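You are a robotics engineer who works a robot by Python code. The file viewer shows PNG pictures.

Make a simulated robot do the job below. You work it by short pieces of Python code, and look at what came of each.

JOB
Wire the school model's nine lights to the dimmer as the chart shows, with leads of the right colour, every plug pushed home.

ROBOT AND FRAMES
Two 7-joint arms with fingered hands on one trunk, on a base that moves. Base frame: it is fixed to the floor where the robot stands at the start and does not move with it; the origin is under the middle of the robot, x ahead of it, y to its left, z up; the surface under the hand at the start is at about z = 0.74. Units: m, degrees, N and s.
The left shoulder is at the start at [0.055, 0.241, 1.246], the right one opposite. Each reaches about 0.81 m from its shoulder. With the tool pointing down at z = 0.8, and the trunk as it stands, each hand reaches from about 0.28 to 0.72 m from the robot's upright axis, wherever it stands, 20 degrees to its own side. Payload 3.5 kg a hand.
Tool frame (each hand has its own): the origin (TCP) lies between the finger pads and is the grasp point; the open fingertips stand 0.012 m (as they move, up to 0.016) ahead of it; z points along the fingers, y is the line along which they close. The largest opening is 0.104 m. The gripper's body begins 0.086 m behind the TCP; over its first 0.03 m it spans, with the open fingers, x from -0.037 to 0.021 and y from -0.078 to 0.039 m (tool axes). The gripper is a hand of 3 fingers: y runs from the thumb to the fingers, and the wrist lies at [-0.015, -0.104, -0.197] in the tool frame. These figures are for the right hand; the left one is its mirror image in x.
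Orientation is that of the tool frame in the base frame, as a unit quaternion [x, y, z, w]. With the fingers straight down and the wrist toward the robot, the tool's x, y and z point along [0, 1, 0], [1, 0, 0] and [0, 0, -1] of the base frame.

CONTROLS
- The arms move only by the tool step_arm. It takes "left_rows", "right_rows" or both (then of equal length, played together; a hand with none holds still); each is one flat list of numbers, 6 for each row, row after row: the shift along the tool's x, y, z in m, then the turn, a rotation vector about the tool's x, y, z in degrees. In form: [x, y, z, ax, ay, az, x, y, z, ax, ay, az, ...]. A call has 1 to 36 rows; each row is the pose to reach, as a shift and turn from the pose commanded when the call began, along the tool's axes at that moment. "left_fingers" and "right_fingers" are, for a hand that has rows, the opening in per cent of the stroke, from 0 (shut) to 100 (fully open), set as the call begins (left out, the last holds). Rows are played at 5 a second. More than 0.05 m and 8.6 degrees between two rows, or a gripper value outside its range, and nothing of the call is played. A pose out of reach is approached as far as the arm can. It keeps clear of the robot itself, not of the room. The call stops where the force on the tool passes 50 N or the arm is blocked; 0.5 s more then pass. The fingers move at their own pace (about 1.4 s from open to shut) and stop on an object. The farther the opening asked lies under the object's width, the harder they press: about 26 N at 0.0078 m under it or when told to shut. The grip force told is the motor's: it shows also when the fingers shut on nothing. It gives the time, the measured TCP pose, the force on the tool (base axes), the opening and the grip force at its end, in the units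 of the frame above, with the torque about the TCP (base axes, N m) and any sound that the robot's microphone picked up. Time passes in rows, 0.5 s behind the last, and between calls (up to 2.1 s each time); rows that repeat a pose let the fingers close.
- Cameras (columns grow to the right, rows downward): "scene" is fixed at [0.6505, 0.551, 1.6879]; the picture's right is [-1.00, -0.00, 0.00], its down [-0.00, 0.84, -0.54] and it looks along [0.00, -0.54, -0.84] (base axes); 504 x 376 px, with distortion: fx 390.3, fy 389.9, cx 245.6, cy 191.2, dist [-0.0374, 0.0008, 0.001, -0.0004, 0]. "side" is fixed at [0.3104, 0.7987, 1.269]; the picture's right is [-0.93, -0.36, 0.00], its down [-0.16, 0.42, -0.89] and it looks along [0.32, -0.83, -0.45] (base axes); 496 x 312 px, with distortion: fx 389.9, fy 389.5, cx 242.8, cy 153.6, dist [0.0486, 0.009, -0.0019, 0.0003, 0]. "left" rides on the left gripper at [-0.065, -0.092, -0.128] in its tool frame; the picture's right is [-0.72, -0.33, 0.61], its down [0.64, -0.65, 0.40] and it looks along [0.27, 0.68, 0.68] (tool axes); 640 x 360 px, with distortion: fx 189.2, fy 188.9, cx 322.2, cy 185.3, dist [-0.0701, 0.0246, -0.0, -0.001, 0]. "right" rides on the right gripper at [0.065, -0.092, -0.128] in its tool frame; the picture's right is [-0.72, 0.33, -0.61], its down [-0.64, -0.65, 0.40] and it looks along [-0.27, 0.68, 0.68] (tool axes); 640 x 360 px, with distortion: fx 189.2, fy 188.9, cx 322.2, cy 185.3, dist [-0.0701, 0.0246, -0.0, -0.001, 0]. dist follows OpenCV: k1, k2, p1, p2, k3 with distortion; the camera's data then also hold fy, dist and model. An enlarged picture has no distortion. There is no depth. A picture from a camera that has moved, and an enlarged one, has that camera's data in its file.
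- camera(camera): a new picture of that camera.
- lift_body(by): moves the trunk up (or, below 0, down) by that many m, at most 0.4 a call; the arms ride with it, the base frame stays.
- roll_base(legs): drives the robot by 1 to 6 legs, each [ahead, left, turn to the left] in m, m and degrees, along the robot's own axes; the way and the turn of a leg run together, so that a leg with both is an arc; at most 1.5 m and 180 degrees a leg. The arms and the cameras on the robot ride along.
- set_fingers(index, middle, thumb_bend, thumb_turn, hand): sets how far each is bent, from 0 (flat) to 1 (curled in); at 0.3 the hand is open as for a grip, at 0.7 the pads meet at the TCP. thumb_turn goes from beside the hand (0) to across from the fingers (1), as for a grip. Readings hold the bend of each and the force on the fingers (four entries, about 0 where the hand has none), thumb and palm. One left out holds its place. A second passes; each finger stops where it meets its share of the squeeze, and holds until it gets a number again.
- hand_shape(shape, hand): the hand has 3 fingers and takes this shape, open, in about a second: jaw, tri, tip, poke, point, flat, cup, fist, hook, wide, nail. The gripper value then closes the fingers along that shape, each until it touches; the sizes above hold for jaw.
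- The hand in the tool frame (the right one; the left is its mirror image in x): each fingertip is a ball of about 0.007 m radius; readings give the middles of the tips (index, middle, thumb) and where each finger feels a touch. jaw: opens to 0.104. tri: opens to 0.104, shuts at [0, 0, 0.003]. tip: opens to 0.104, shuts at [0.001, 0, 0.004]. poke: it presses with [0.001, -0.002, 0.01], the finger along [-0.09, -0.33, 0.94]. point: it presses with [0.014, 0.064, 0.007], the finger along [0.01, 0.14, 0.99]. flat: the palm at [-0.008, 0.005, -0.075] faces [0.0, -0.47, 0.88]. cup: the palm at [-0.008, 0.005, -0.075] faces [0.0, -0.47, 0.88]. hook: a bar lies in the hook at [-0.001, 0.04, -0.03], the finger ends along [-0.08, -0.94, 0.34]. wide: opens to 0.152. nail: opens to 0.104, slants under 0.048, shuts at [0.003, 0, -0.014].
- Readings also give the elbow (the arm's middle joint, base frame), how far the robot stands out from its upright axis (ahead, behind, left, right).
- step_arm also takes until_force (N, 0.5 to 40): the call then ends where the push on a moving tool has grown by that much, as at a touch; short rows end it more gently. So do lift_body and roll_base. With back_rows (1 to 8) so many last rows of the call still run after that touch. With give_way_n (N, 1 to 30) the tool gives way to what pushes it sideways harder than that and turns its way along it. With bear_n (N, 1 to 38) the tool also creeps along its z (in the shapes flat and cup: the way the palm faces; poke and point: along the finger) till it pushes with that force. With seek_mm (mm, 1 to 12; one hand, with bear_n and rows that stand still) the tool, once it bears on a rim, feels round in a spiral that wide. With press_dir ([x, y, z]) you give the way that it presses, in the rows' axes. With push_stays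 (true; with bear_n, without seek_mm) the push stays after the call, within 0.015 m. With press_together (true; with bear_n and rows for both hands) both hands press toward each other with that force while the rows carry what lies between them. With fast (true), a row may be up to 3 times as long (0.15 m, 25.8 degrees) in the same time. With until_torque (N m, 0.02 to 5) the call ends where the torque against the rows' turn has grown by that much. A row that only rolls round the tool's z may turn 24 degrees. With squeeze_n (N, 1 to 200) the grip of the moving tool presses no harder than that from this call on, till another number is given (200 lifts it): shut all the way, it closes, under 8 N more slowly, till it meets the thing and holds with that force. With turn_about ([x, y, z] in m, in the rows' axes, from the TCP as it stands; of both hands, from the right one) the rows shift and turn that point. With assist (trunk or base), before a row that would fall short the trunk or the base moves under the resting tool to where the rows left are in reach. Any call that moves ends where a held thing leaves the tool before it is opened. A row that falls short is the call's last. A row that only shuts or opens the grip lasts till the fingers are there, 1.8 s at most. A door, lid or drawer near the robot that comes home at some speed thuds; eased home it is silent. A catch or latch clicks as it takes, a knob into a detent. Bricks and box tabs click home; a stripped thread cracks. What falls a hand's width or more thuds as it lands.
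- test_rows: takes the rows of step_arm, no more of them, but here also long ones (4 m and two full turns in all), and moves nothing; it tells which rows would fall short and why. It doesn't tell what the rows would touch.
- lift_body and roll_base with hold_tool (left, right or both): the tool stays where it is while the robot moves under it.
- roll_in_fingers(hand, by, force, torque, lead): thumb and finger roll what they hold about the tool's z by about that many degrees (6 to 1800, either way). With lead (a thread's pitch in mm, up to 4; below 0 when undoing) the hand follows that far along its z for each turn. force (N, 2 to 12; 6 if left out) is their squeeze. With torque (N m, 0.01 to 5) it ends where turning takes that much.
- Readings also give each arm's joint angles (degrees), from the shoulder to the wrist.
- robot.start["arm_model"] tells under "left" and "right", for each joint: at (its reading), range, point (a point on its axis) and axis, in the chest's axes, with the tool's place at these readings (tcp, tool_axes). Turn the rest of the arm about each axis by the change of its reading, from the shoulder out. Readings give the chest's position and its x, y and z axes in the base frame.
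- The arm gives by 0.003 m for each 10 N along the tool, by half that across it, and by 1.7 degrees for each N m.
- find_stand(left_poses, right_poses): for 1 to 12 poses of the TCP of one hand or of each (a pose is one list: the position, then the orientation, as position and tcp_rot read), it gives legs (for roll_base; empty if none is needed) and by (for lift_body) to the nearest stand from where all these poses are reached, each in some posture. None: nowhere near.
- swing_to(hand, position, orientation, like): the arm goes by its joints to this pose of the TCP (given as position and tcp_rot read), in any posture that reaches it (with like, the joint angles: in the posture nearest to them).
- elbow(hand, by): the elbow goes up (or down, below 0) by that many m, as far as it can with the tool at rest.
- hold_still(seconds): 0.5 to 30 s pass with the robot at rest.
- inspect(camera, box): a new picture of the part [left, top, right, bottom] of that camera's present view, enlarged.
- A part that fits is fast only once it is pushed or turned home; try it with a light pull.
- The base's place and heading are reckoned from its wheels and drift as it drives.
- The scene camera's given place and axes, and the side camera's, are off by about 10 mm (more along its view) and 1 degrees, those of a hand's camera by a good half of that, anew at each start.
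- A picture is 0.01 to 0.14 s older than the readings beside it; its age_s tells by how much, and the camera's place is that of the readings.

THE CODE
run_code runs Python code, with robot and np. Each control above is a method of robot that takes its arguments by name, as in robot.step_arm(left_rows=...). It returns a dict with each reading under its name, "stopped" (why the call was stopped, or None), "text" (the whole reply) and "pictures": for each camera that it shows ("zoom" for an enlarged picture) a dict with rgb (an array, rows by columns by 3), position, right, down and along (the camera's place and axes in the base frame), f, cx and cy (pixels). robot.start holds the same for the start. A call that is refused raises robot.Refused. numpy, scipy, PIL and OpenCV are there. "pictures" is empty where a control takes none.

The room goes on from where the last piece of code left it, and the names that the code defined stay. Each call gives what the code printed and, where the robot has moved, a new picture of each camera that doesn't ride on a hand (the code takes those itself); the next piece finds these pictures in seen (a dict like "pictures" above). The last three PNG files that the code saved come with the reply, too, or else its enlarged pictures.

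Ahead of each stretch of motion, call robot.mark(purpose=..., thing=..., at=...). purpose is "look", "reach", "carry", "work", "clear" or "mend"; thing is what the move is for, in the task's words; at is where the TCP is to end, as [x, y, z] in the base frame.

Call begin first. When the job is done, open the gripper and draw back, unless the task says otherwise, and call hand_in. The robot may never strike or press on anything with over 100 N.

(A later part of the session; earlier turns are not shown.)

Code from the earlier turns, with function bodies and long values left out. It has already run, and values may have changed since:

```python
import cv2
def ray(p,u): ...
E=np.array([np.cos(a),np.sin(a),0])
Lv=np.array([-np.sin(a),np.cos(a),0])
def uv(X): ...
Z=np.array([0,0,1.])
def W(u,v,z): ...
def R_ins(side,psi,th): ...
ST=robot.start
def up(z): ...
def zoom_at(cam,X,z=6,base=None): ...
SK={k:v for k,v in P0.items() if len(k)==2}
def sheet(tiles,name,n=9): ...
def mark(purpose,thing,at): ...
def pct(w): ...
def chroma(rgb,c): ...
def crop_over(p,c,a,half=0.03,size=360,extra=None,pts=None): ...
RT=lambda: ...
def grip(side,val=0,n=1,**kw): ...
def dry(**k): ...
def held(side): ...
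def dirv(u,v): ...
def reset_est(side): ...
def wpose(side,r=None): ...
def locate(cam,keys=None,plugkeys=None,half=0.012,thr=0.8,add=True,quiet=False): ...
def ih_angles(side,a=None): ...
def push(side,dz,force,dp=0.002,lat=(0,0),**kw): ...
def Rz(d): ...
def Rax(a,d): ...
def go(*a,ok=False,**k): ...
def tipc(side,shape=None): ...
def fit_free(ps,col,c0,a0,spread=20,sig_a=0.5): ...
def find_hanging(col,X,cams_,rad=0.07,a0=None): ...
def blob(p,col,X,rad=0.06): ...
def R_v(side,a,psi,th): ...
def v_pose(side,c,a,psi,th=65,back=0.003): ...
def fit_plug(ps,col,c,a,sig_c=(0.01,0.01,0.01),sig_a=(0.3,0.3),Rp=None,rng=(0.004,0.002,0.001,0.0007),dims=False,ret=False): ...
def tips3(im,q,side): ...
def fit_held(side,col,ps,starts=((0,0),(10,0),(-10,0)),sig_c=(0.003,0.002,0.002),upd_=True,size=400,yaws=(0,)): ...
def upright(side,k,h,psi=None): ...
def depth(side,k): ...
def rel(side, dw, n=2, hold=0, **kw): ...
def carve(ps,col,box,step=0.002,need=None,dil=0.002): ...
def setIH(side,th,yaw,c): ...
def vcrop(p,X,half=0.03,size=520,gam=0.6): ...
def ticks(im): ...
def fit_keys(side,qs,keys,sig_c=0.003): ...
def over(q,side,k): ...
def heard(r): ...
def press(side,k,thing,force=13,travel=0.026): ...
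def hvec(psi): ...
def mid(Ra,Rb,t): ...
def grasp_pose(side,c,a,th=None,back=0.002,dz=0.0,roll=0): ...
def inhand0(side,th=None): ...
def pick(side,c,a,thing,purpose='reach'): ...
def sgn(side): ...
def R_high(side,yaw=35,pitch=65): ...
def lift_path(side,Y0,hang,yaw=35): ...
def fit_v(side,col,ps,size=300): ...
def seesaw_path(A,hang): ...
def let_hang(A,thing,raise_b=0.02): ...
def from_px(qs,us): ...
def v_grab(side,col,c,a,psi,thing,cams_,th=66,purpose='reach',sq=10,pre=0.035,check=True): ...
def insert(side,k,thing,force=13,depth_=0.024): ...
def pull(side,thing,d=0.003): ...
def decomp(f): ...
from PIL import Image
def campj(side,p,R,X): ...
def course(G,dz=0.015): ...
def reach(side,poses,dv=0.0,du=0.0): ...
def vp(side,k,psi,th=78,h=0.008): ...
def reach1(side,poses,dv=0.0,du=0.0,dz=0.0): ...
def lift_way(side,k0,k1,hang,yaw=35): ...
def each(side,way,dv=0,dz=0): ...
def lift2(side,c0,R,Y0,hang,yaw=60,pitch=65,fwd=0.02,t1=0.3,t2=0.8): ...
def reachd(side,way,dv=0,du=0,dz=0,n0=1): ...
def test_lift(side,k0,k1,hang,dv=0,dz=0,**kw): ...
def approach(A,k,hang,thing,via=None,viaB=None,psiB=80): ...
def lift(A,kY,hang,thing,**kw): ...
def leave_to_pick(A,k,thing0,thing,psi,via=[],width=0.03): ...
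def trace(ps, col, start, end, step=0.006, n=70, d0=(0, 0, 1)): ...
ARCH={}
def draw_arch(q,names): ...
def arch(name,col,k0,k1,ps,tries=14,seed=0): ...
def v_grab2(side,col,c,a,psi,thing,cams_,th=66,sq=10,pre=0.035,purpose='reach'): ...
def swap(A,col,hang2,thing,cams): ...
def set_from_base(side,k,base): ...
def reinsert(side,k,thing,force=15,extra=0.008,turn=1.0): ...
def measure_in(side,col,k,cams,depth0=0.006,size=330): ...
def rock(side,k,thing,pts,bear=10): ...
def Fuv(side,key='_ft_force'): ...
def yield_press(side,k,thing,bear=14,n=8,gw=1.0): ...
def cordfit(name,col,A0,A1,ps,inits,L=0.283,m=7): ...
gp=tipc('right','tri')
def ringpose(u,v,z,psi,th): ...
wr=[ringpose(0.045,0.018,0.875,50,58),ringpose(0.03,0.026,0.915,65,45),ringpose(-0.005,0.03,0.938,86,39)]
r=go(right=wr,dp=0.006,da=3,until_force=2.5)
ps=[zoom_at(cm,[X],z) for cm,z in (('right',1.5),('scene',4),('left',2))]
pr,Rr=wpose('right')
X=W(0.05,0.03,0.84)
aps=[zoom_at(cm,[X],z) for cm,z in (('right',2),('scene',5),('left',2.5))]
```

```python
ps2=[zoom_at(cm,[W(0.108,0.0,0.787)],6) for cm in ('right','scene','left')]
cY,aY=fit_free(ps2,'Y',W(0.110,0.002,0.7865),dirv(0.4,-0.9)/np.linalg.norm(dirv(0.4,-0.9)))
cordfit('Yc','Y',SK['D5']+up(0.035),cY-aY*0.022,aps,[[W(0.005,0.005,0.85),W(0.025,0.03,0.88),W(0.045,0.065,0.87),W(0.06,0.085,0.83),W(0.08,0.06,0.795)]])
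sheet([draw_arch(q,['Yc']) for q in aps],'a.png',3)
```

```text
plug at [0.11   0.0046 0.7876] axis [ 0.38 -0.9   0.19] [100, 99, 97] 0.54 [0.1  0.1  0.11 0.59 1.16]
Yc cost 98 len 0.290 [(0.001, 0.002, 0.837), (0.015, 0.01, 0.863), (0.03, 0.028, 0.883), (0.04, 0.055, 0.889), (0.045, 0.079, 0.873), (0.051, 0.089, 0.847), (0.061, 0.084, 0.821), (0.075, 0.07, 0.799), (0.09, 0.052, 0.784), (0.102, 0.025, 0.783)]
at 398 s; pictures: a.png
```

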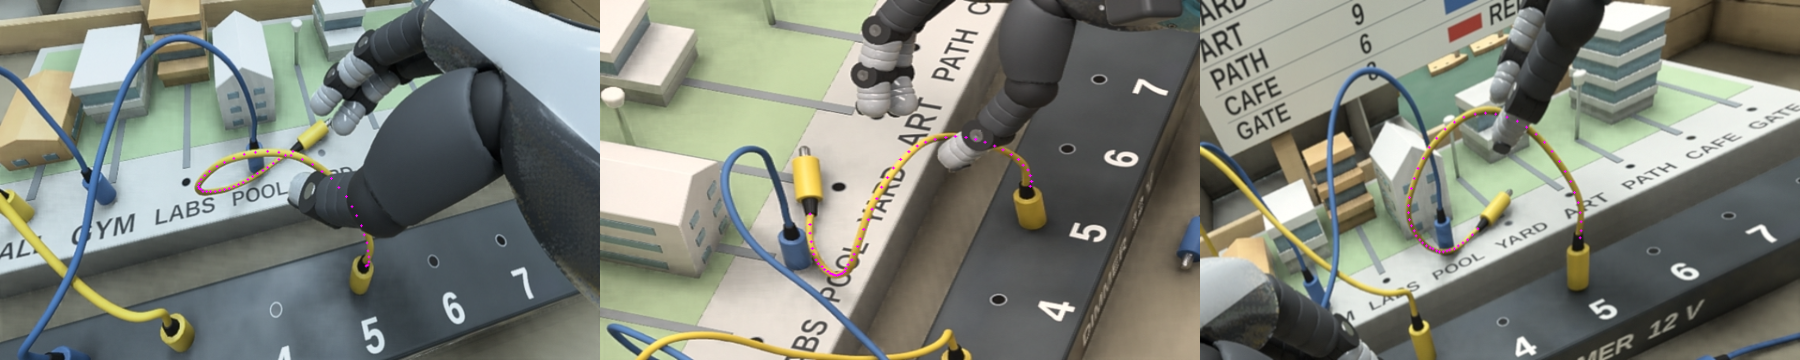

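```python
def ringpose(u,v,z,psi,th,pitch=0): 
    R=R_ins('right',psi,th); R=Rax(R[:,0],-pitch)@R if pitch else R
    return (W(u,v,z)-R@gp,R)
g=ringpose(0.042,0.067,0.862,76,78,8); print(np.round(g[1].T@RT(),2))
wr=[ringpose(0.038,0.045,0.872,66,65,4),g]
mark('mend','yellow cord for LABS',g[0])
assert g[1][:,2]@E>0.1
go(right=wr,dp=0.012,da=6,rf=pct(0.024))
X=W(0.043,0.066,0.87)
ps=[zoom_at(cm,[X],z) for cm,z in (('right',3),('scene',6),('left',3))]
sheet([crop_over(q,X,None,half=0.07,size=400) for q in ps],'a.png',3)
```

```text
[[ 0.24  0.95  0.21]
 [ 0.95 -0.27  0.14]
 [ 0.18  0.17 -0.97]]
t=399.4
 left pinch uvz=[-0.1002  0.1508  0.8334] F=[ 0.1 -1.   0.7] w=0.0294 g=0.1
 right pinch uvz=[0.0417 0.0671 0.8621] F=[ 0.4 -0.2  0.2] w=0.0241 g=0.1
at 399 s; pictures: scene, side, a.png
```

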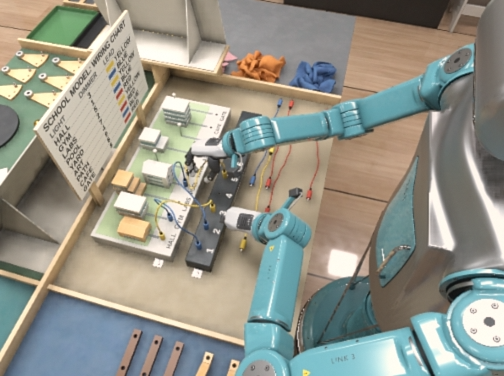

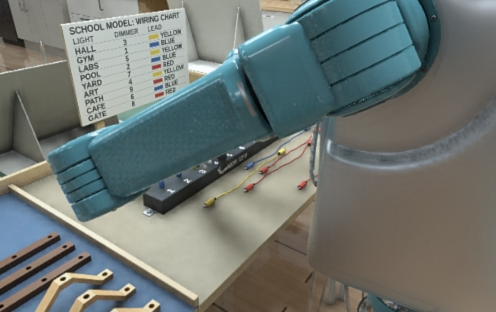

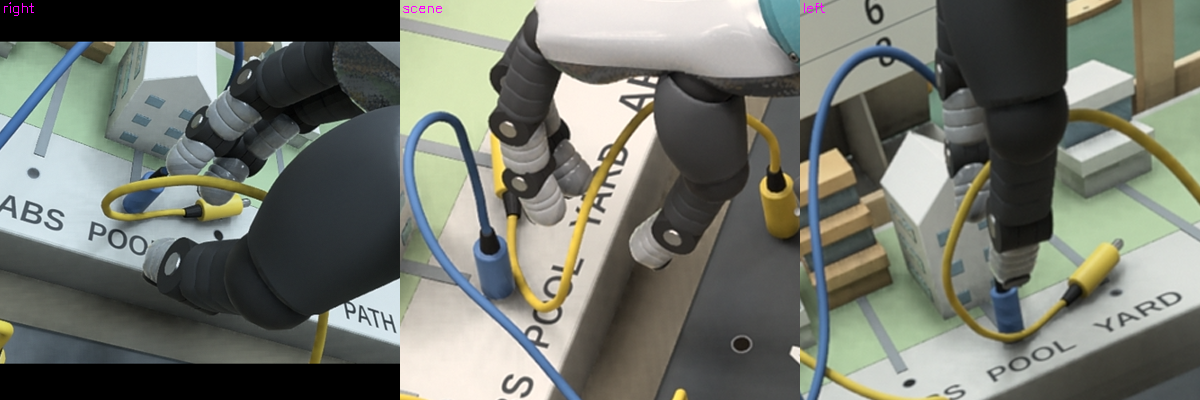

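```python
mark('mend','yellow cord for LABS',W(-0.058,0.022,0.92))
r=grip('right',0,n=3,squeeze_n=5)
wr=[ringpose(0.028,0.052,0.902,78,66,5),ringpose(-0.003,0.036,0.927,85,54),ringpose(-0.058,0.022,0.921,92,45)]
print(dry(right=wr,dp=0.006,da=3))
r=go(right=wr,dp=0.006,da=3,until_force=2.5)
X=W(-0.04,0.05,0.85)
ps=[zoom_at(cm,[X],z) for cm,z in (('side',4),('scene',4),('left',1.5))]
sheet([crop_over(q,X,None,half=0.13,size=430) for q in ps],'a.png',3)
```

```text
t=401.4
 left pinch uvz=[-0.1002  0.1508  0.8334] F=[ 0.2 -0.  -0. ] w=0.0294 g=0.0
 right pinch uvz=[0.0417 0.0671 0.8621] F=[-0.3  0.1 -0.1] w=0.0000 g=4.9
25 rows: every row is in reach
t=407.8
 left pinch uvz=[-0.1002  0.1508  0.8334] F=[-0.3  0.7  0.2] w=0.0294 g=0.0
 right pinch uvz=[-0.0586  0.0214  0.9202] F=[ 0.8  0.5 -1.4] w=0.0000 g=4.6
at 408 s; pictures: scene, side, a.png
```

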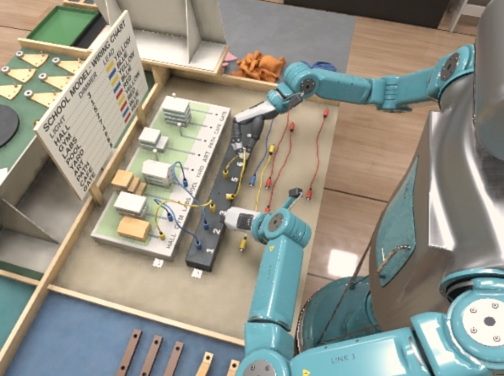

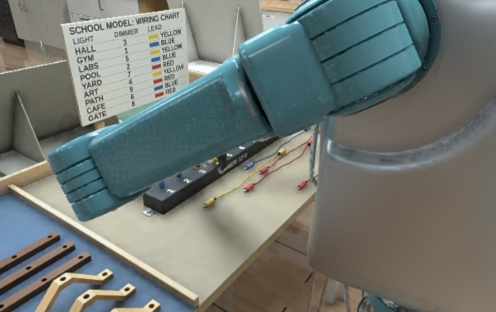

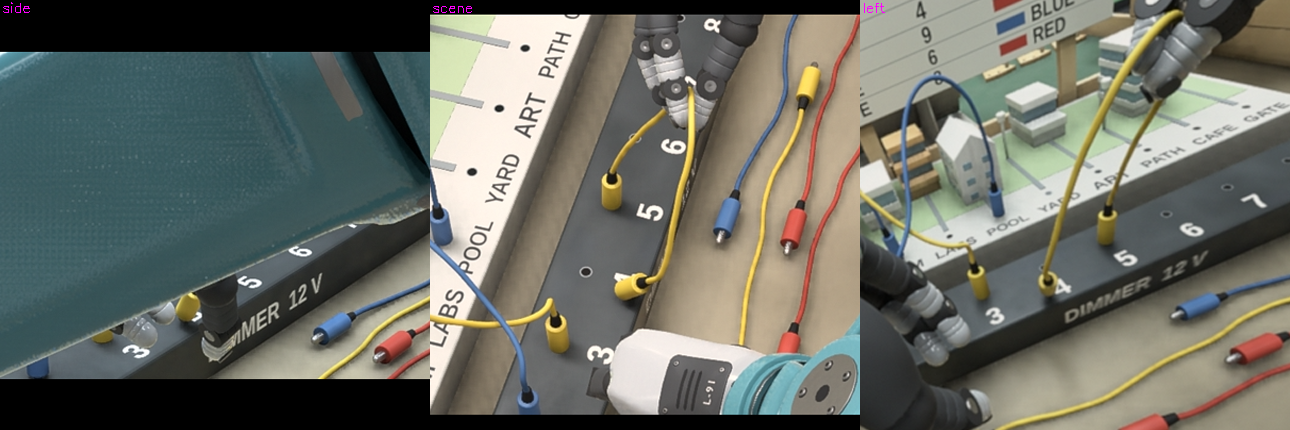

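```python
cH,aH,tl=find_hanging('Y',W(-0.033,0.06,0.80),['left','scene'],rad=0.035,a0=(-Z*0.8+0.6*E))
print('tip',uv(cH+aH*0.0229),'F',Fuv('right'))
sheet(tl,'a.png',2)
```

```text
plug at [-0.0357  0.0696  0.7973] axis [ 0.52 -0.2  -0.83] [70, 76] 0.46 [0.15 0.12 0.23 0.44 0.51]
tip [-0.0238  0.065   0.7783] F [ 0.8  0.5 -1.4]
at 408 s; pictures: a.png
```

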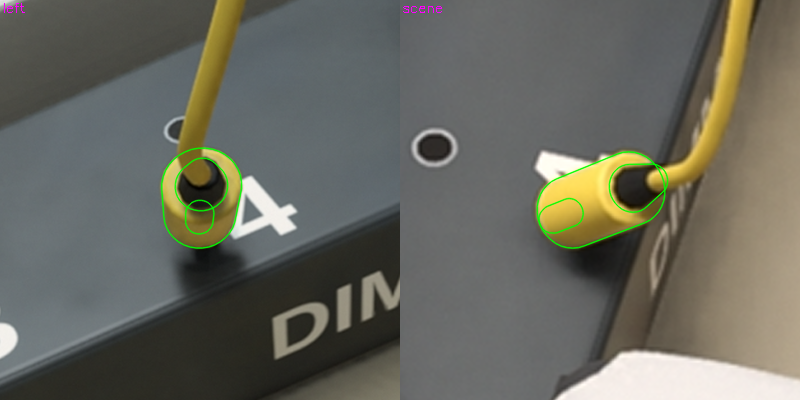

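```python
wr=[ringpose(-0.079,0.012,0.909,96,26)]
print(dry(right=wr,dp=0.005,da=3))
mark('mend','yellow cord for LABS',wr[-1][0])
r=go(right=wr,dp=0.005,da=3,until_force=2.5)
cH,aH,tl=find_hanging('Y',W(-0.07,0.07,0.79),['left','scene'],rad=0.04)
print('tip',uv(cH+aH*0.0229),'F',Fuv('right'))
sheet(tl,'a.png',2)
```

```text
7 rows: every row is in reach
t=409.8
 left pinch uvz=[-0.1002  0.1508  0.8334] F=[-0.1  0.2  0.1] w=0.0294 g=0.1
 right pinch uvz=[-0.079   0.0116  0.9096] F=[ 1.1  0.2 -1.2] w=0.0000 g=4.9
plug at [-0.0424  0.0663  0.7938] axis [ 0.62 -0.17 -0.76] [20, 68] 0.70 [0.29 0.34 0.62 1.16 0.99]
tip [-0.0281  0.0625  0.7763] F [ 1.1  0.2 -1.2]
at 410 s; pictures: scene, side, a.png
```

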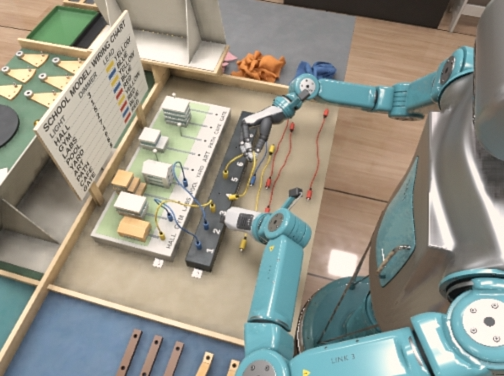

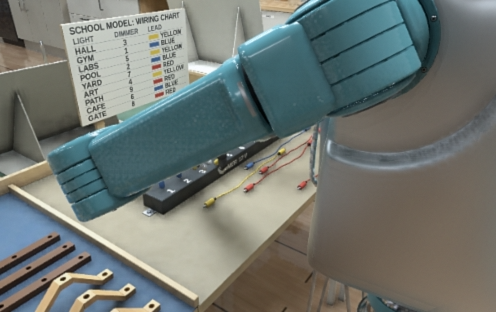

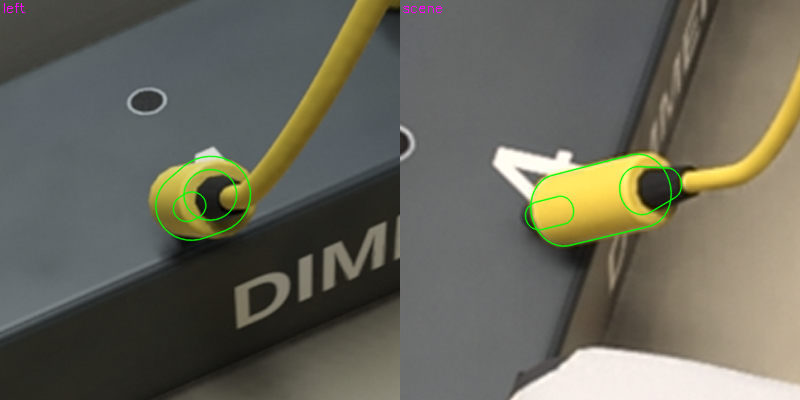

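```python
wr=[ringpose(-0.042,0.010,0.936,100,22)]
print(dry(right=wr,dp=0.005,da=3))
mark('mend','yellow cord for LABS',wr[-1][0])
r=go(right=wr,dp=0.005,da=3,until_force=2.0)
cH,aH,tl=find_hanging('Y',W(-0.04,0.06,0.81),['left','scene'],rad=0.04)
print('tip',uv(cH+aH*0.0229),'F',Fuv('right'))
sheet(tl,'a.png',2)
```

```text
10 rows: every row is in reach
t=412.2
 left pinch uvz=[-0.1002  0.1508  0.8334] F=[0.2 0.7 0. ] w=0.0294 g=0.2
 right pinch uvz=[-0.0421  0.0106  0.9352] F=[ 0.5 -0.4 -0.7] w=0.0000 g=5.2
plug at [-0.0556  0.0461  0.8018] axis [ 0.39 -0.04 -0.92] [83, 77] 0.56 [0.14 0.13 0.26 0.46 0.4 ]
tip [-0.0465  0.0453  0.7808] F [ 0.5 -0.4 -0.7]
at 413 s; pictures: scene, side, a.png
```

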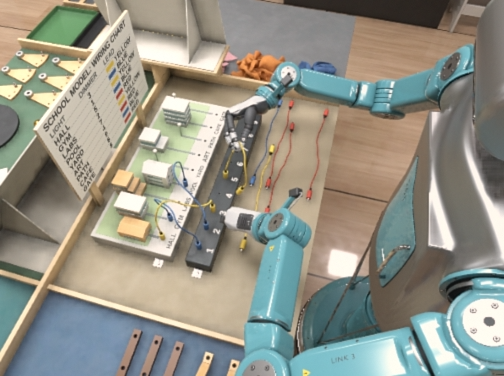

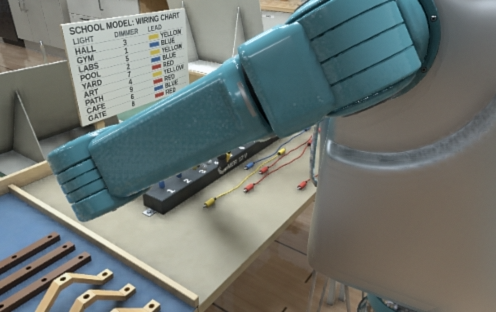

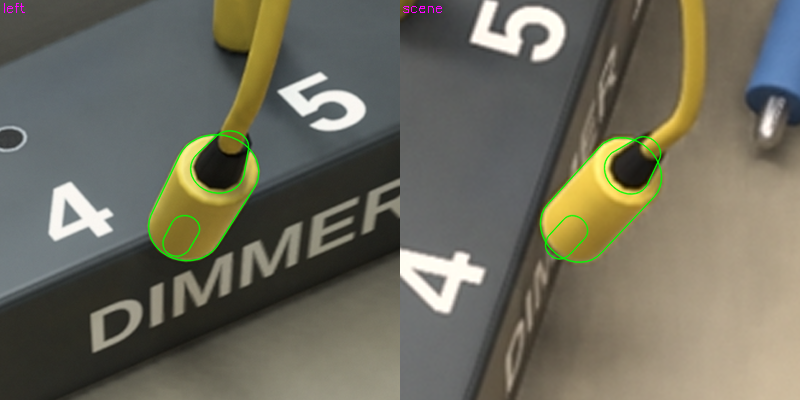

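```python
def v_grab2(side,col,c,a,psi,thing,cams_,th=66,sq=10,pre=0.035,purpose='reach',back=0.0055):
    g=v_pose(side,c,a,psi,th,back)
    hd=np.cross(g[1][:,1],a); hd*=np.sign(hd@hvec(psi))
    mark(purpose,thing,g[0])
    r=go(**{side:[(g[0]-hd*pre,g[1]),g],side[0]+'f':pct(0.03)},dp=0.02,show=False,nmin=5 if ST[side+'_width']>0.06 else 1)
    locate(side,quiet=True)
    ps=[zoom_at(cm,[c],6 if cm!=side else 5) for cm in cams_]
    c2,a2,info=fit_plug(ps,col,c,a,sig_c=(0.002,0.002,0.0012),sig_a=(0.1,0.1),Rp=RT(),rng=(0.003,0.0015,0.001,0.0006))
    p,R=wpose(side)
    tl=[crop_over(q,c2,a2,size=300,half=0.04) for q in ps]
    off=c2-c+g[0]-p
    print('in tool',np.round(R.T@(c2-p)*1e3,1),np.round(ih_angles(side,R.T@a2),1),info['n'],'%.2f'%info['rms'],'off',np.round([off@hd*1e3,off@a*1e3,off@g[1][:,1]*1e3],1))
    if abs(off@hd)>0.0045 or abs(off@a)>0.004 or abs(off@g[1][:,1])>0.006 or max(info['n'])<35:
        print('OFF'); return False,c2,a2,tl
    r=go(**{side:[(p+off*0.8,R)],side[0]+'f':0},hold=5,squeeze_n=sq,test=False,show=False)
    print(r[side+'_fingertips'],r[side+'_finger forces'],r[side+'_width'])
    setIH(side,78,-6,[sgn(side)*1.0,1.2,3.6+back*1e3])
    return True,c2,a2,tl
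ok,c2,a2,tl=v_grab2('left','Y',cH,aH,-84,'yellow plug for LABS',['left','scene'],purpose='mend',sq=9)
if ok:
    ch=held('left')[0]
    tl+=[crop_over(zoom_at(cm,[ch],6),ch,held('left')[1],size=300,half=0.035) for cm in ('left','side')]
sheet(tl,'a.png',4)
```

```text
in tool [3.5 1.7 8.4] [64.5 -0.3] [3, 0] 0.46 off [-1.   0.1  1.6]
OFF
at 415 s; pictures: scene, side, a.png
```

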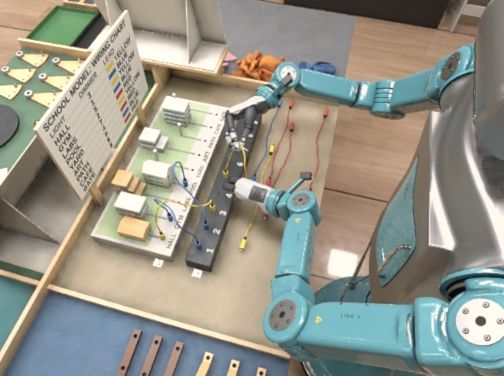

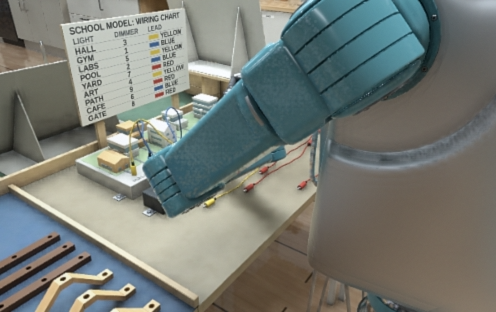

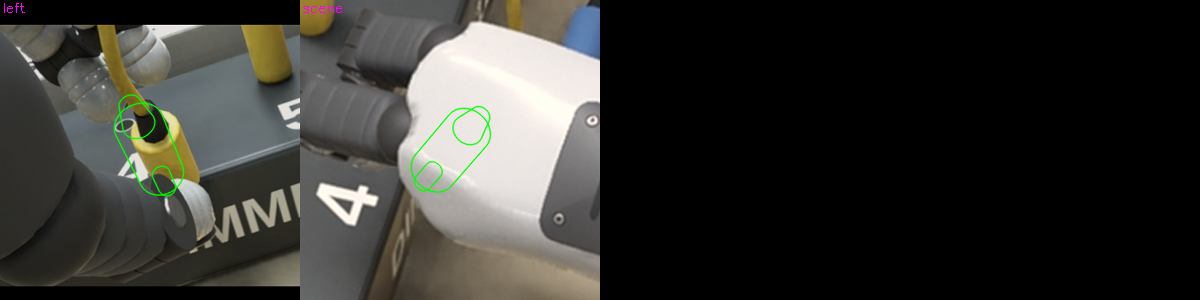

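```python
def refit_close(side,col,c,a,psi,cams_,shifts,th=66,back=0.0055):
    ps=[zoom_at(cm,[c],6 if cm!=side else 5) for cm in cams_]; best=None
    for s_ in shifts:
        try: c2,a2,info=fit_plug(ps,col,c+s_,a,sig_c=(0.003,0.003,0.001),sig_a=(0.1,0.1),Rp=RT(),rng=(0.004,0.002,0.001,0.0006))
        except Exception as e: continue
        sc=sum(info['n'])*(1.3-info['rms'])
        if best is None or sc>best[0]: best=(sc,c2,a2,info)
    sc,c2,a2,info=best; p,R=wpose(side)
    print(uv(c2),np.round(a2@RT(),2),'in tool',np.round(R.T@(c2-p)*1e3,1),np.round(ih_angles(side,R.T@a2),1),info['n'],'%.2f'%info['rms'],info['sd'])
    return c2,a2,[crop_over(q,c2,a2,size=400,half=0.04) for q in ps]
c2,a2,tl=refit_close('left','Y',cH,aH,-84,['left','right'],[0*Lv,-0.004*Lv,-0.006*Lv])
sheet(tl,'a.png',2)
```

```text
[-0.0559  0.0429  0.8008] [ 0.39 -0.03 -0.92] in tool [ 0.8 -0.6 10.7] [65.5  0.1] [34, 85] 0.45 [0.11 0.09 0.25 0.56 0.44]
at 415 s; pictures: a.png
```

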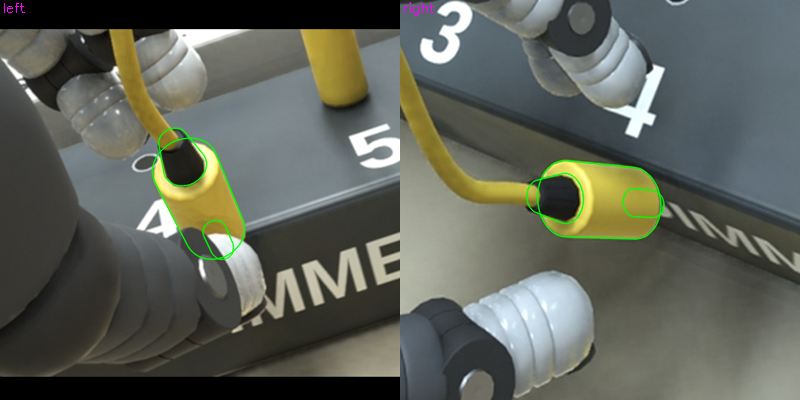

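```python
def close_on(side,c2,a2,thing,sq=9,back=0.0055,purpose='reach'):
    p,R=wpose(side); tgt=c2-a2*back-R@np.array([0.0003*sgn(side),0,0.0037])
    mark(purpose,thing,tgt)
    r=go(**{side:[(tgt,R)],side[0]+'f':0},hold=5,squeeze_n=sq,test=False,show=False)
    print(r[side+'_fingertips'],r[side+'_finger forces'],r[side+'_width'])
    setIH(side,74,-6,[sgn(side)*1.0,1.2,3.6+back*1e3])
close_on('left',c2,a2,'yellow plug for LABS',purpose='mend')
ps=[zoom_at(cm,[held('left')[0]],6) for cm in ('left','right')]
tl=fit_held('left','Y',ps,starts=((0,0),(6,0),(-6,0)),yaws=(0,-5,5),sig_c=(0.002,0.0015,0.0015))
sheet(tl,'a.png',2)
```

```text
[[-0.0094, 0.0109, 0.0048], [0.009, 0.0074, 0.0034], [-0.0014, -0.011, 0.0015]] [3.0, 2.3, 0.1, 0.0, 4.3, 0.1] 0.0068
left in hand c [-0.9  1.5 10.4] theta,yaw [78.5 -4.9] pinch from front 19.3 [35, 71] 0.56 [0.22 0.08 0.11 0.52 0.76] | tilt u,v [ 18.9 -15. ]
at 417 s; pictures: scene, side, a.png
```

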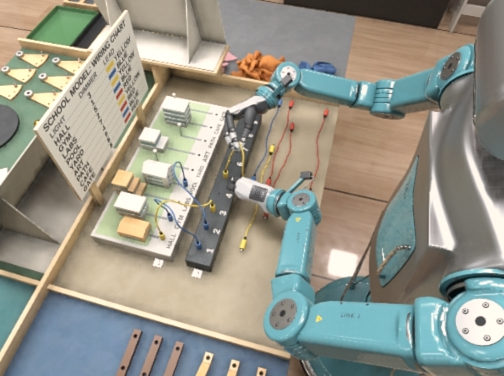

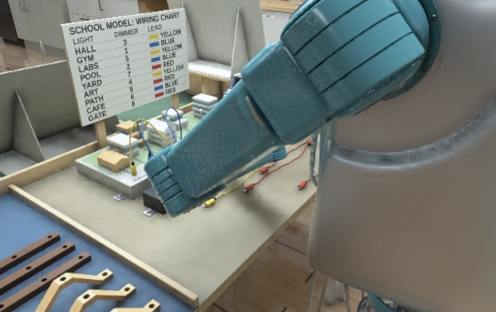

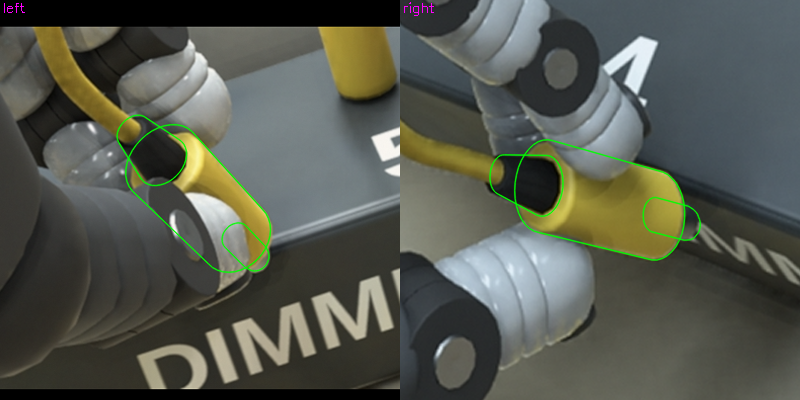

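```python
pr,Rr=wpose('right')
RW=R_ins('right',80,62); waitR=(W(-0.02,-0.14,0.87),RW)
wr=[(pr-0.004*Z,Rr),(pr-Rr[:,2]*0.06,Rr),(W(-0.035,-0.11,0.92),mid(Rr,RW,0.5)),waitR]
t=dry(right=wr,dp=0.025); print(t)
mark('clear','yellow cord for LABS',waitR[0])
grip('right',pct(0.03),n=2)
go(right=wr,dp=0.025)
locate('right')
X=W(0.02,0.07,0.85)
aps=[zoom_at(cm,[X],z) for cm,z in (('right',2),('scene',3.5),('left',1.2))]
cordfit('Bc','B',SK['D2']+up(0.035),SK['M4']+up(0.035),aps,[ARCH['Bc'][5:-5:5]])
sheet([draw_arch(q,['Bc']) for q in aps],'a.png',3)
```

```text
9 rows: every row is in reach
t=418.1
 left pinch uvz=[-0.0582  0.0429  0.8062] F=[ 0.1 -0.   0.2] w=0.0054 g=8.6
 right pinch uvz=[-0.0421  0.0106  0.9352] F=[ 0.7 -0.1 -1.4] w=0.0333 g=0.0
  >> left_touch: [[-0.0072, 0.0064, 0.0027], [0.0045, 0.0046, 0.0079], [-0.0021, -0.0053, 0.0028]]
t=419.6
 left pinch uvz=[-0.0582  0.0429  0.8062] F=[ 0.5 -0.1  0.2] w=0.0000 g=6.4
 right pinch uvz=[-0.0307 -0.0561  0.9498] F=[-0.1 -0.   0.7] w=0.0307 g=0.0
  >> stopped in row 5 (left hand): the held thing left the tool; the commanded pose is now the measured one
Traceback (most recent call last):
  File "code188", line 8, in <module>
    go(right=wr,dp=0.025)
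    ~~^^^^^^^^^^^^^^^^^^^
  File "code59", line 6, in go
    if r is not None and r['stopped'] is not None and not ok and 'until_force' not in k and 'bear_n' not in k: raise RuntimeError('STOPPED '+r['stopped'])
                                                                                                               ^^^^^^^^^^^^^^^^^^^^^^^^^^^^^^^^^^^^^^^^^^^
RuntimeError: STOPPED stopped in row 5 (left hand): the held thing left the tool; the commanded pose is now the measured one
at 420 s; pictures: scene, side
```

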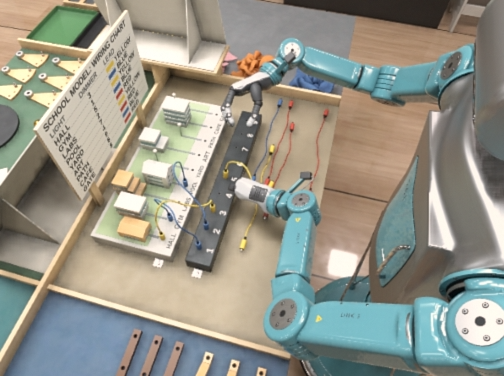

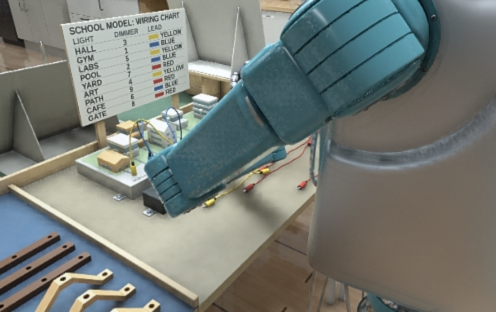

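```python
print(ST['left_fingertips'],ST['left_finger forces'],ST.get('left_touch'),ST['left_width'])
X=W(-0.055,0.04,0.80)
ps=[zoom_at(cm,[X],z) for cm,z in (('left',2),('right',3),('scene',5),('side',5))]
sheet([crop_over(q,X,None,half=0.08,size=400) for q in ps],'a.png',2)
```

```text
[[-0.0088, 0.0055, 0.0048], [0.0083, 0.0042, 0.0039], [-0.0005, -0.007, 0.0037]] [0.0, 0.0, 0.0, 0.1, 0.0, 0.0] None 0.0
at 420 s; pictures: a.png
```

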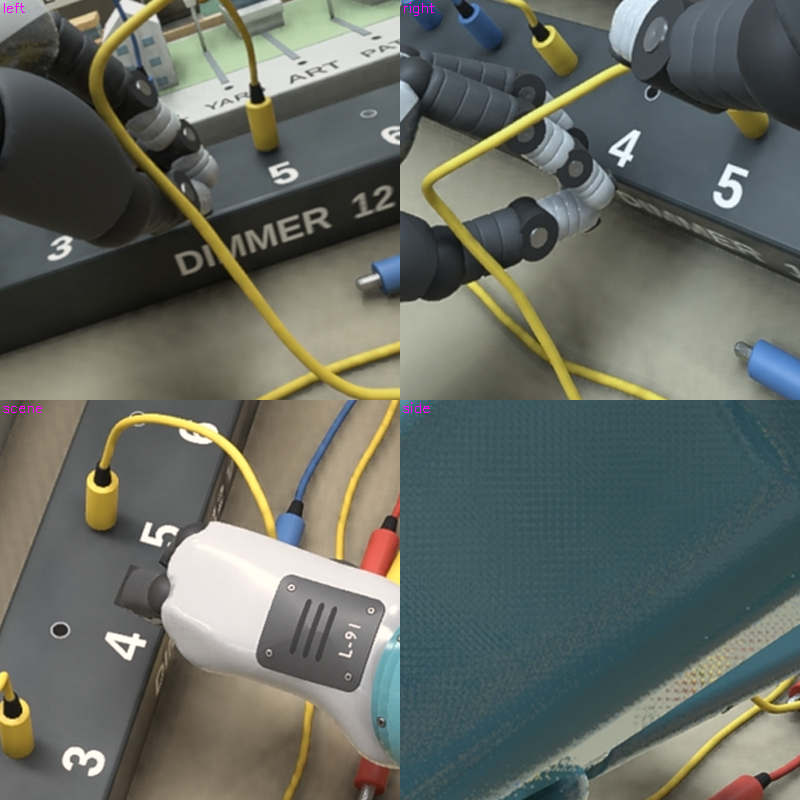

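```python
X=W(-0.12,-0.01,0.76)
aps=[zoom_at(cm,[X],z) for cm,z in (('left',1.2),('right',1.5),('scene',4),('side',5))]
im=Image.new('RGB',(1280,740))
im.paste(Image.fromarray(aps[0]['rgb']),(0,0)); im.paste(Image.fromarray(aps[1]['rgb']),(640,0))
im.paste(Image.fromarray(aps[2]['rgb']),(0,362)); im.paste(Image.fromarray(aps[3]['rgb']),(640,362)); im.save('a.png')
```

```text
at 420 s; pictures: a.png
```

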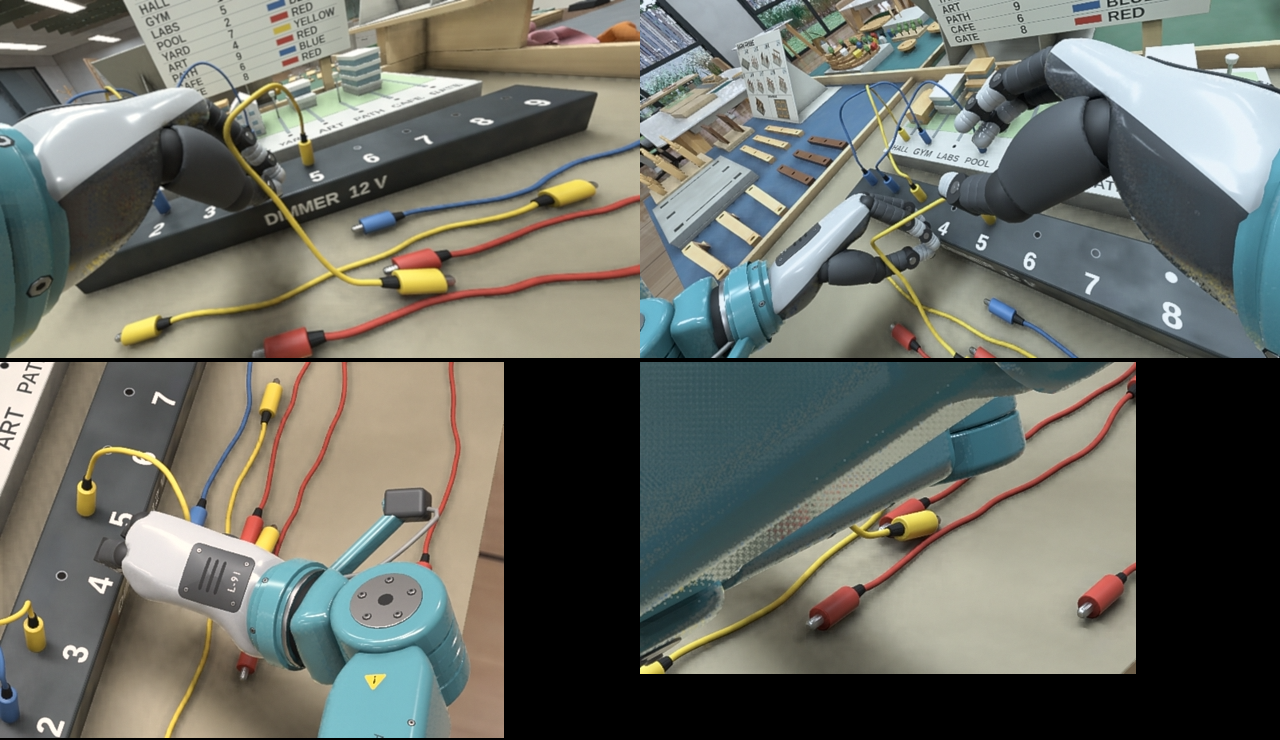

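```python
reset_est('left'); reset_est('right')
pl,Rl=wpose('left'); RB=R_ins('left',-84,66); waitL=(W(-0.085,0.14,0.85),RB)
mark('mend','yellow plug for LABS',waitL[0])
go(left=[(pl+0.04*Lv+up(0.012)-0.008*E,mid(Rl,RB,0.3)),waitL],dp=0.025,lf=pct(0.03))
locate('left'); locate('right')
X=W(-0.08,0.0,0.80)
aps=[zoom_at(cm,[X],z) for cm,z in (('left',1.3),('right',1.0),('scene',4),('side',4))]
ps2=[zoom_at(cm,[W(-0.135,-0.025,0.747)],6) for cm in ('left','scene','side')]
cY,aY=fit_free(ps2,'Y',W(-0.133,-0.022,0.747),dirv(-0.4,-0.9)/np.linalg.norm(dirv(-0.4,-0.9)))
cordfit('Yc','Y',SK['D5']+up(0.035),cY-aY*0.022,aps[:3],[[W(-0.005,0.0,0.85),W(-0.04,0.005,0.875),W(-0.08,0.02,0.84),W(-0.10,0.025,0.78)]])
sheet([draw_arch(q,['Yc']) for q in aps],'a.png',2)
```

```text
t=421.6
 left pinch uvz=[-0.0859  0.1396  0.8468] F=[-0.1  0.6  0.9] w=0.0287 g=0.1
 right pinch uvz=[-0.0307 -0.0561  0.9498] F=[ 0.3 -0.  -0.5] w=0.0302 g=0.0
left located by D4 D6 M3 D7 M5 M6 D8 M7 D9 M8 M9 | res 0.27 tcp shift [-0.1  0.8  1.1] turn [-0.05 -0.03  0.05]
right located by D7 D6 M3 | res 0.19 tcp shift [-0.2 -0.1 -0.4] turn [-0.03  0.03  0.06]
plug at [-0.1315 -0.0262  0.7433] axis [-0.02 -1.    0.04] [39, 35, 29] 0.65 [0.1  0.86 0.24 1.23 2.03]
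Yc cost 660 len 0.307 [(-0.012, 0.014, 0.819), (-0.021, 0.037, 0.84), (-0.025, 0.062, 0.847), (-0.038, 0.082, 0.834), (-0.071, 0.082, 0.822), (-0.105, 0.061, 0.809), (-0.111, 0.043, 0.784), (-0.101, 0.03, 0.756), (-0.104, 0.014, 0.741), (-0.131, -0.004, 0.742)]
at 422 s; pictures: scene, side, a.png
```

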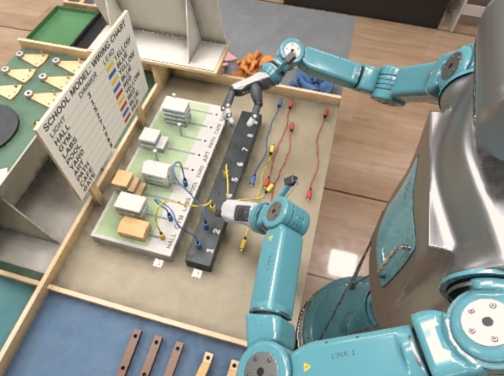

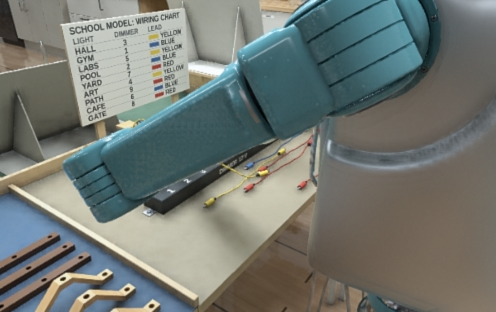

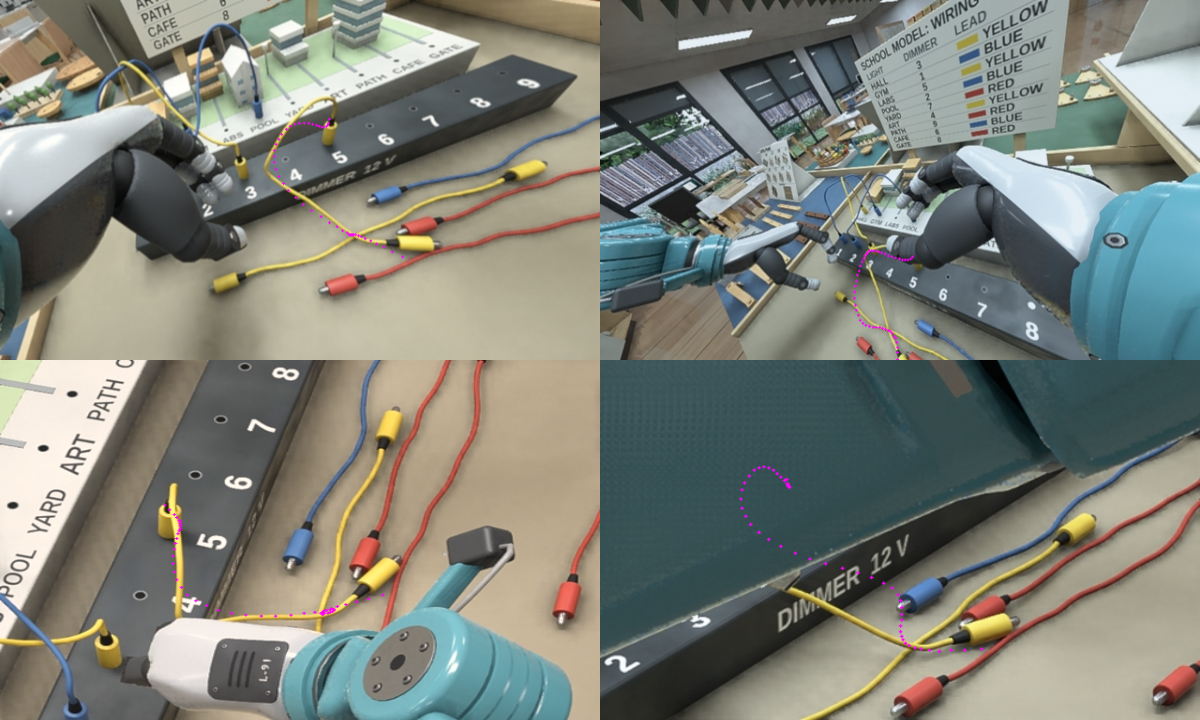

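```python
def px(q,x,y): return (x*q['rgb'].shape[1]/600,y*q['rgb'].shape[0]/360)
boot=from_px([aps[0],aps[2],aps[3]],[px(aps[0],388,242),px(aps[2],350,238),px(aps[3],352,280)]); print(uv(boot))
cordfit('Yc','Y',SK['D5']+up(0.035),boot,aps,[[W(-0.003,0.008,0.84),W(-0.012,0.04,0.85),W(-0.03,0.085,0.83),W(-0.06,0.08,0.79),W(-0.095,0.035,0.755)],[W(-0.003,0.008,0.84),W(-0.012,0.04,0.86),W(-0.02,0.08,0.84),W(-0.045,0.09,0.80),W(-0.085,0.05,0.76)]],L=0.287)
sheet([draw_arch(q,['Yc']) for q in aps],'a.png',2)
```

```text
[-0.114   0.0004  0.7432]
Yc cost 1048 len 0.270 [(-0.009, 0.003, 0.83), (-0.019, 0.03, 0.846), (-0.025, 0.058, 0.849), (-0.029, 0.074, 0.835), (-0.035, 0.079, 0.805), (-0.056, 0.067, 0.786), (-0.079, 0.049, 0.772), (-0.094, 0.035, 0.757), (-0.102, 0.021, 0.744), (-0.114, 0.0, 0.743)]
at 422 s; pictures: a.png
```

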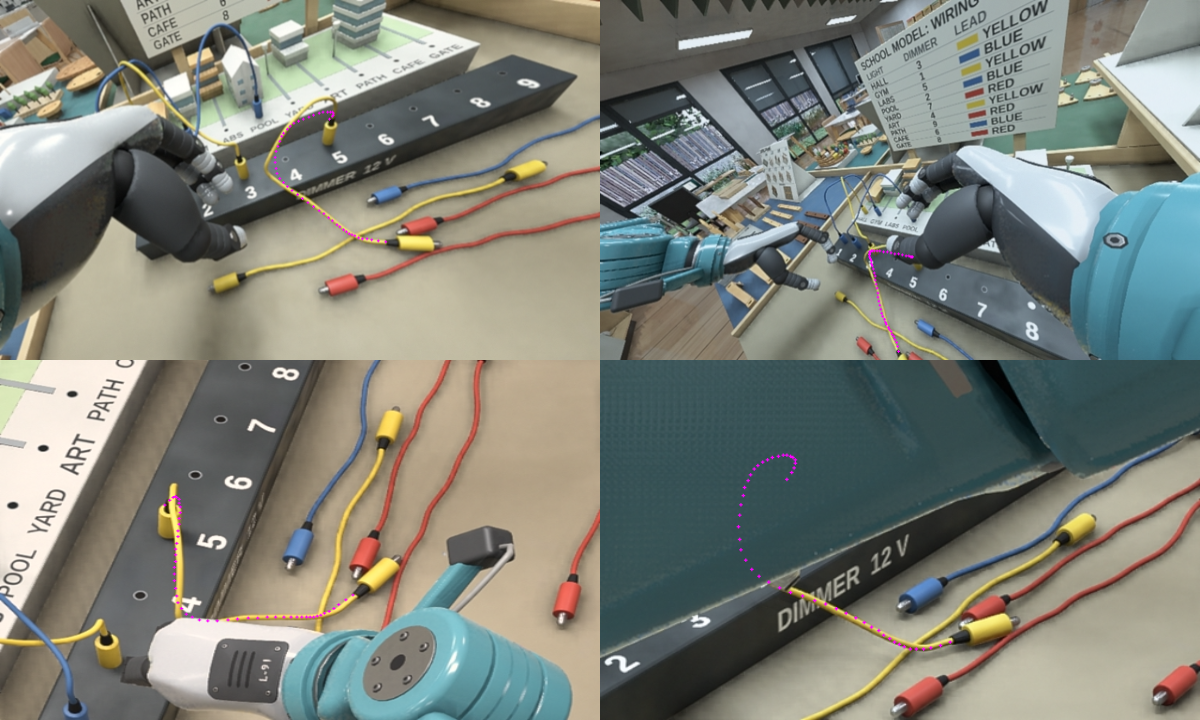

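```python
zl=zoom_at('left',[W(-0.02,0.05,0.825)],4); zs=zoom_at('scene',[W(-0.02,0.05,0.825)],6)
r1=ray(aps[2],px(aps[2],173,127)); r2=ray(aps[2],px(aps[2],181,255)); nrm=np.cross(r1,r2); o=aps[2]['position']
def onplane(q,u): d=ray(q,u); return q['position']+d*((o-q['position'])@nrm)/(d@nrm)
m=chroma(zl['rgb'],'Y')>0.2
ys,xs=np.nonzero(m); Q=np.array([uv(onplane(zl,(x,y))) for x,y in zip(xs[::5],ys[::5])])
Q=Q[(Q[:,2]>0.795)&(Q[:,1]>-0.01)&(Q[:,1]<0.11)]
ang=np.degrees(np.arctan2(Q[:,2]-0.80,Q[:,1]-0.035))
for a0_ in range(0,160,15):
    s_=Q[(ang>=a0_)&(ang<a0_+15)]
    if len(s_)>3: print(a0_,np.round(np.median(s_,0),3),len(s_))
sheet([cv2.resize(zl['rgb'],(640,360)),cv2.resize(zs['rgb'],(483,360))],'a.png',2)
```

```text
0 [-0.036  0.089  0.808] 52
15 [-0.037  0.09   0.824] 82
30 [-0.033  0.081  0.836] 123
45 [-0.03   0.07   0.846] 146
60 [-0.026  0.058  0.853] 127
75 [-0.02   0.042  0.857] 95
90 [-0.016  0.028  0.857] 69
105 [-0.011  0.014  0.852] 59
120 [-0.006  0.002  0.842] 56
135 [-0.005 -0.001  0.826] 110
150 [-0.008  0.007  0.811] 72
at 422 s; pictures: a.png
```

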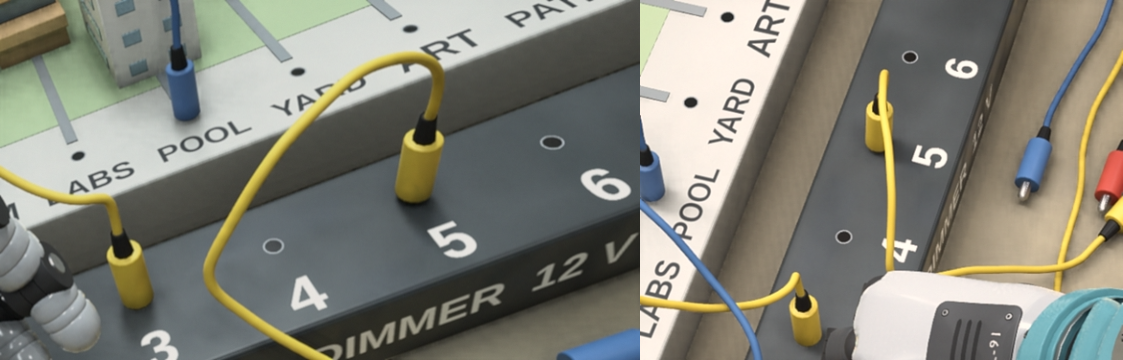

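```python
pl,Rl=wpose('left'); pr,Rr=wpose('right')
g=ringpose(-0.033,0.079,0.819,88,82,5)
wr=[ringpose(-0.027,0.0,0.92,92,50,2),ringpose(-0.03,0.06,0.875,90,76,5),g]
wl=[(pl+0.04*Lv-0.005*E,Rl),(pl+0.065*Lv-0.01*E,Rl),(pl+0.07*Lv-0.01*E,Rl)]
t=dry(left=wl,right=wr,dp=0.02,da=6); print(t)
if 'every row' in t:
    mark('mend','yellow cord for LABS',g[0])
    go(left=wl,right=wr,dp=0.02,da=6,rf=pct(0.026))
    X=W(-0.033,0.079,0.825)
    ps=[zoom_at(cm,[X],z) for cm,z in (('right',3),('scene',6),('left',3))]
    sheet([crop_over(q,X,None,half=0.06,size=400) for q in ps],'a.png',3)
```

```text
12 rows: every row is in reach
t=424.3
 left pinch uvz=[-0.0961  0.21    0.8479] F=[-0.2  1.1 -0.5] w=0.0287 g=0.1
 right pinch uvz=[-0.034   0.079   0.8193] F=[-0.  -0.7 -0.2] w=0.0275 g=0.0
at 424 s; pictures: scene, side, a.png
```

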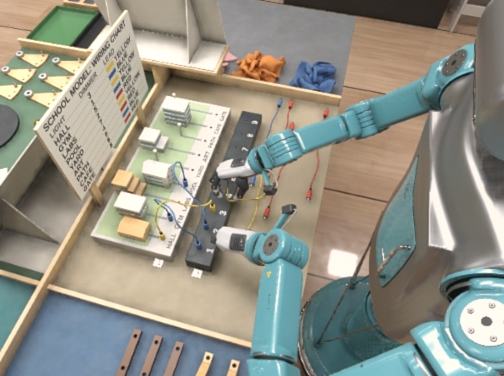

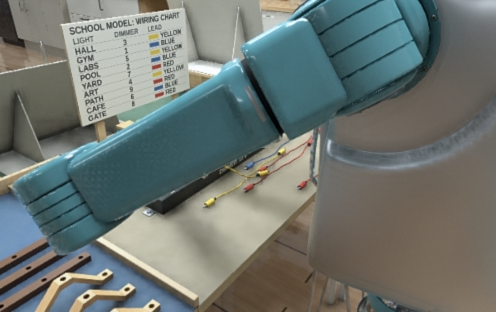

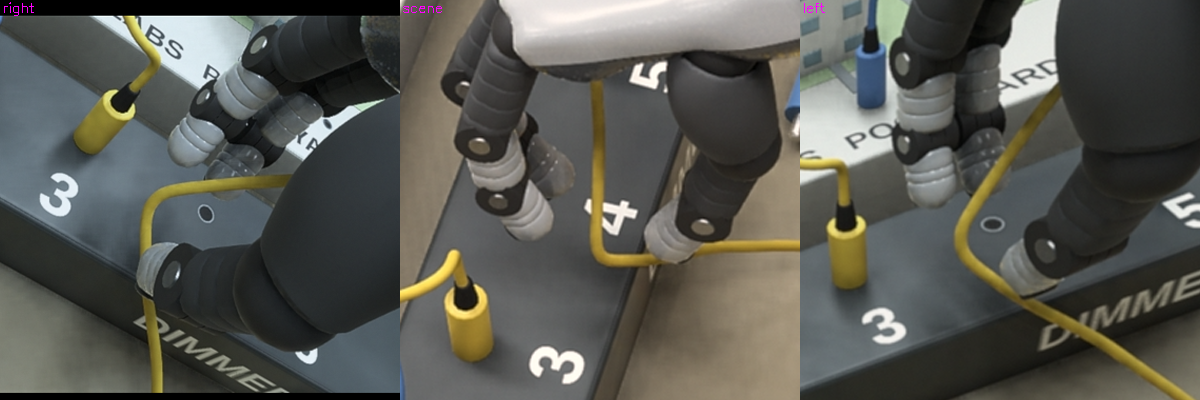

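```python
r=grip('right',0,n=3,squeeze_n=5); print(r['right_fingertips'],r['right_finger forces'])
ps=[zoom_at(cm,[X],z) for cm,z in (('right',3),('scene',6),('left',3))]
sheet([crop_over(q,X,None,half=0.06,size=400) for q in ps],'a.png',3)
```

```text
t=426.4
 left pinch uvz=[-0.0961  0.21    0.8479] F=[-0.  -0.   0.2] w=0.0287 g=0.0
 right pinch uvz=[-0.034   0.079   0.8193] F=[-0.   0.  -0.1] w=0.0002 g=4.8
[[0.0087, 0.0027, 0.0032], [-0.008, 0.0012, 0.0052], [0.0003, -0.0048, 0.0041]] [0.0, 0.0, 0.0, 0.0, 0.0, 0.1]
at 427 s; pictures: scene, side, a.png
```

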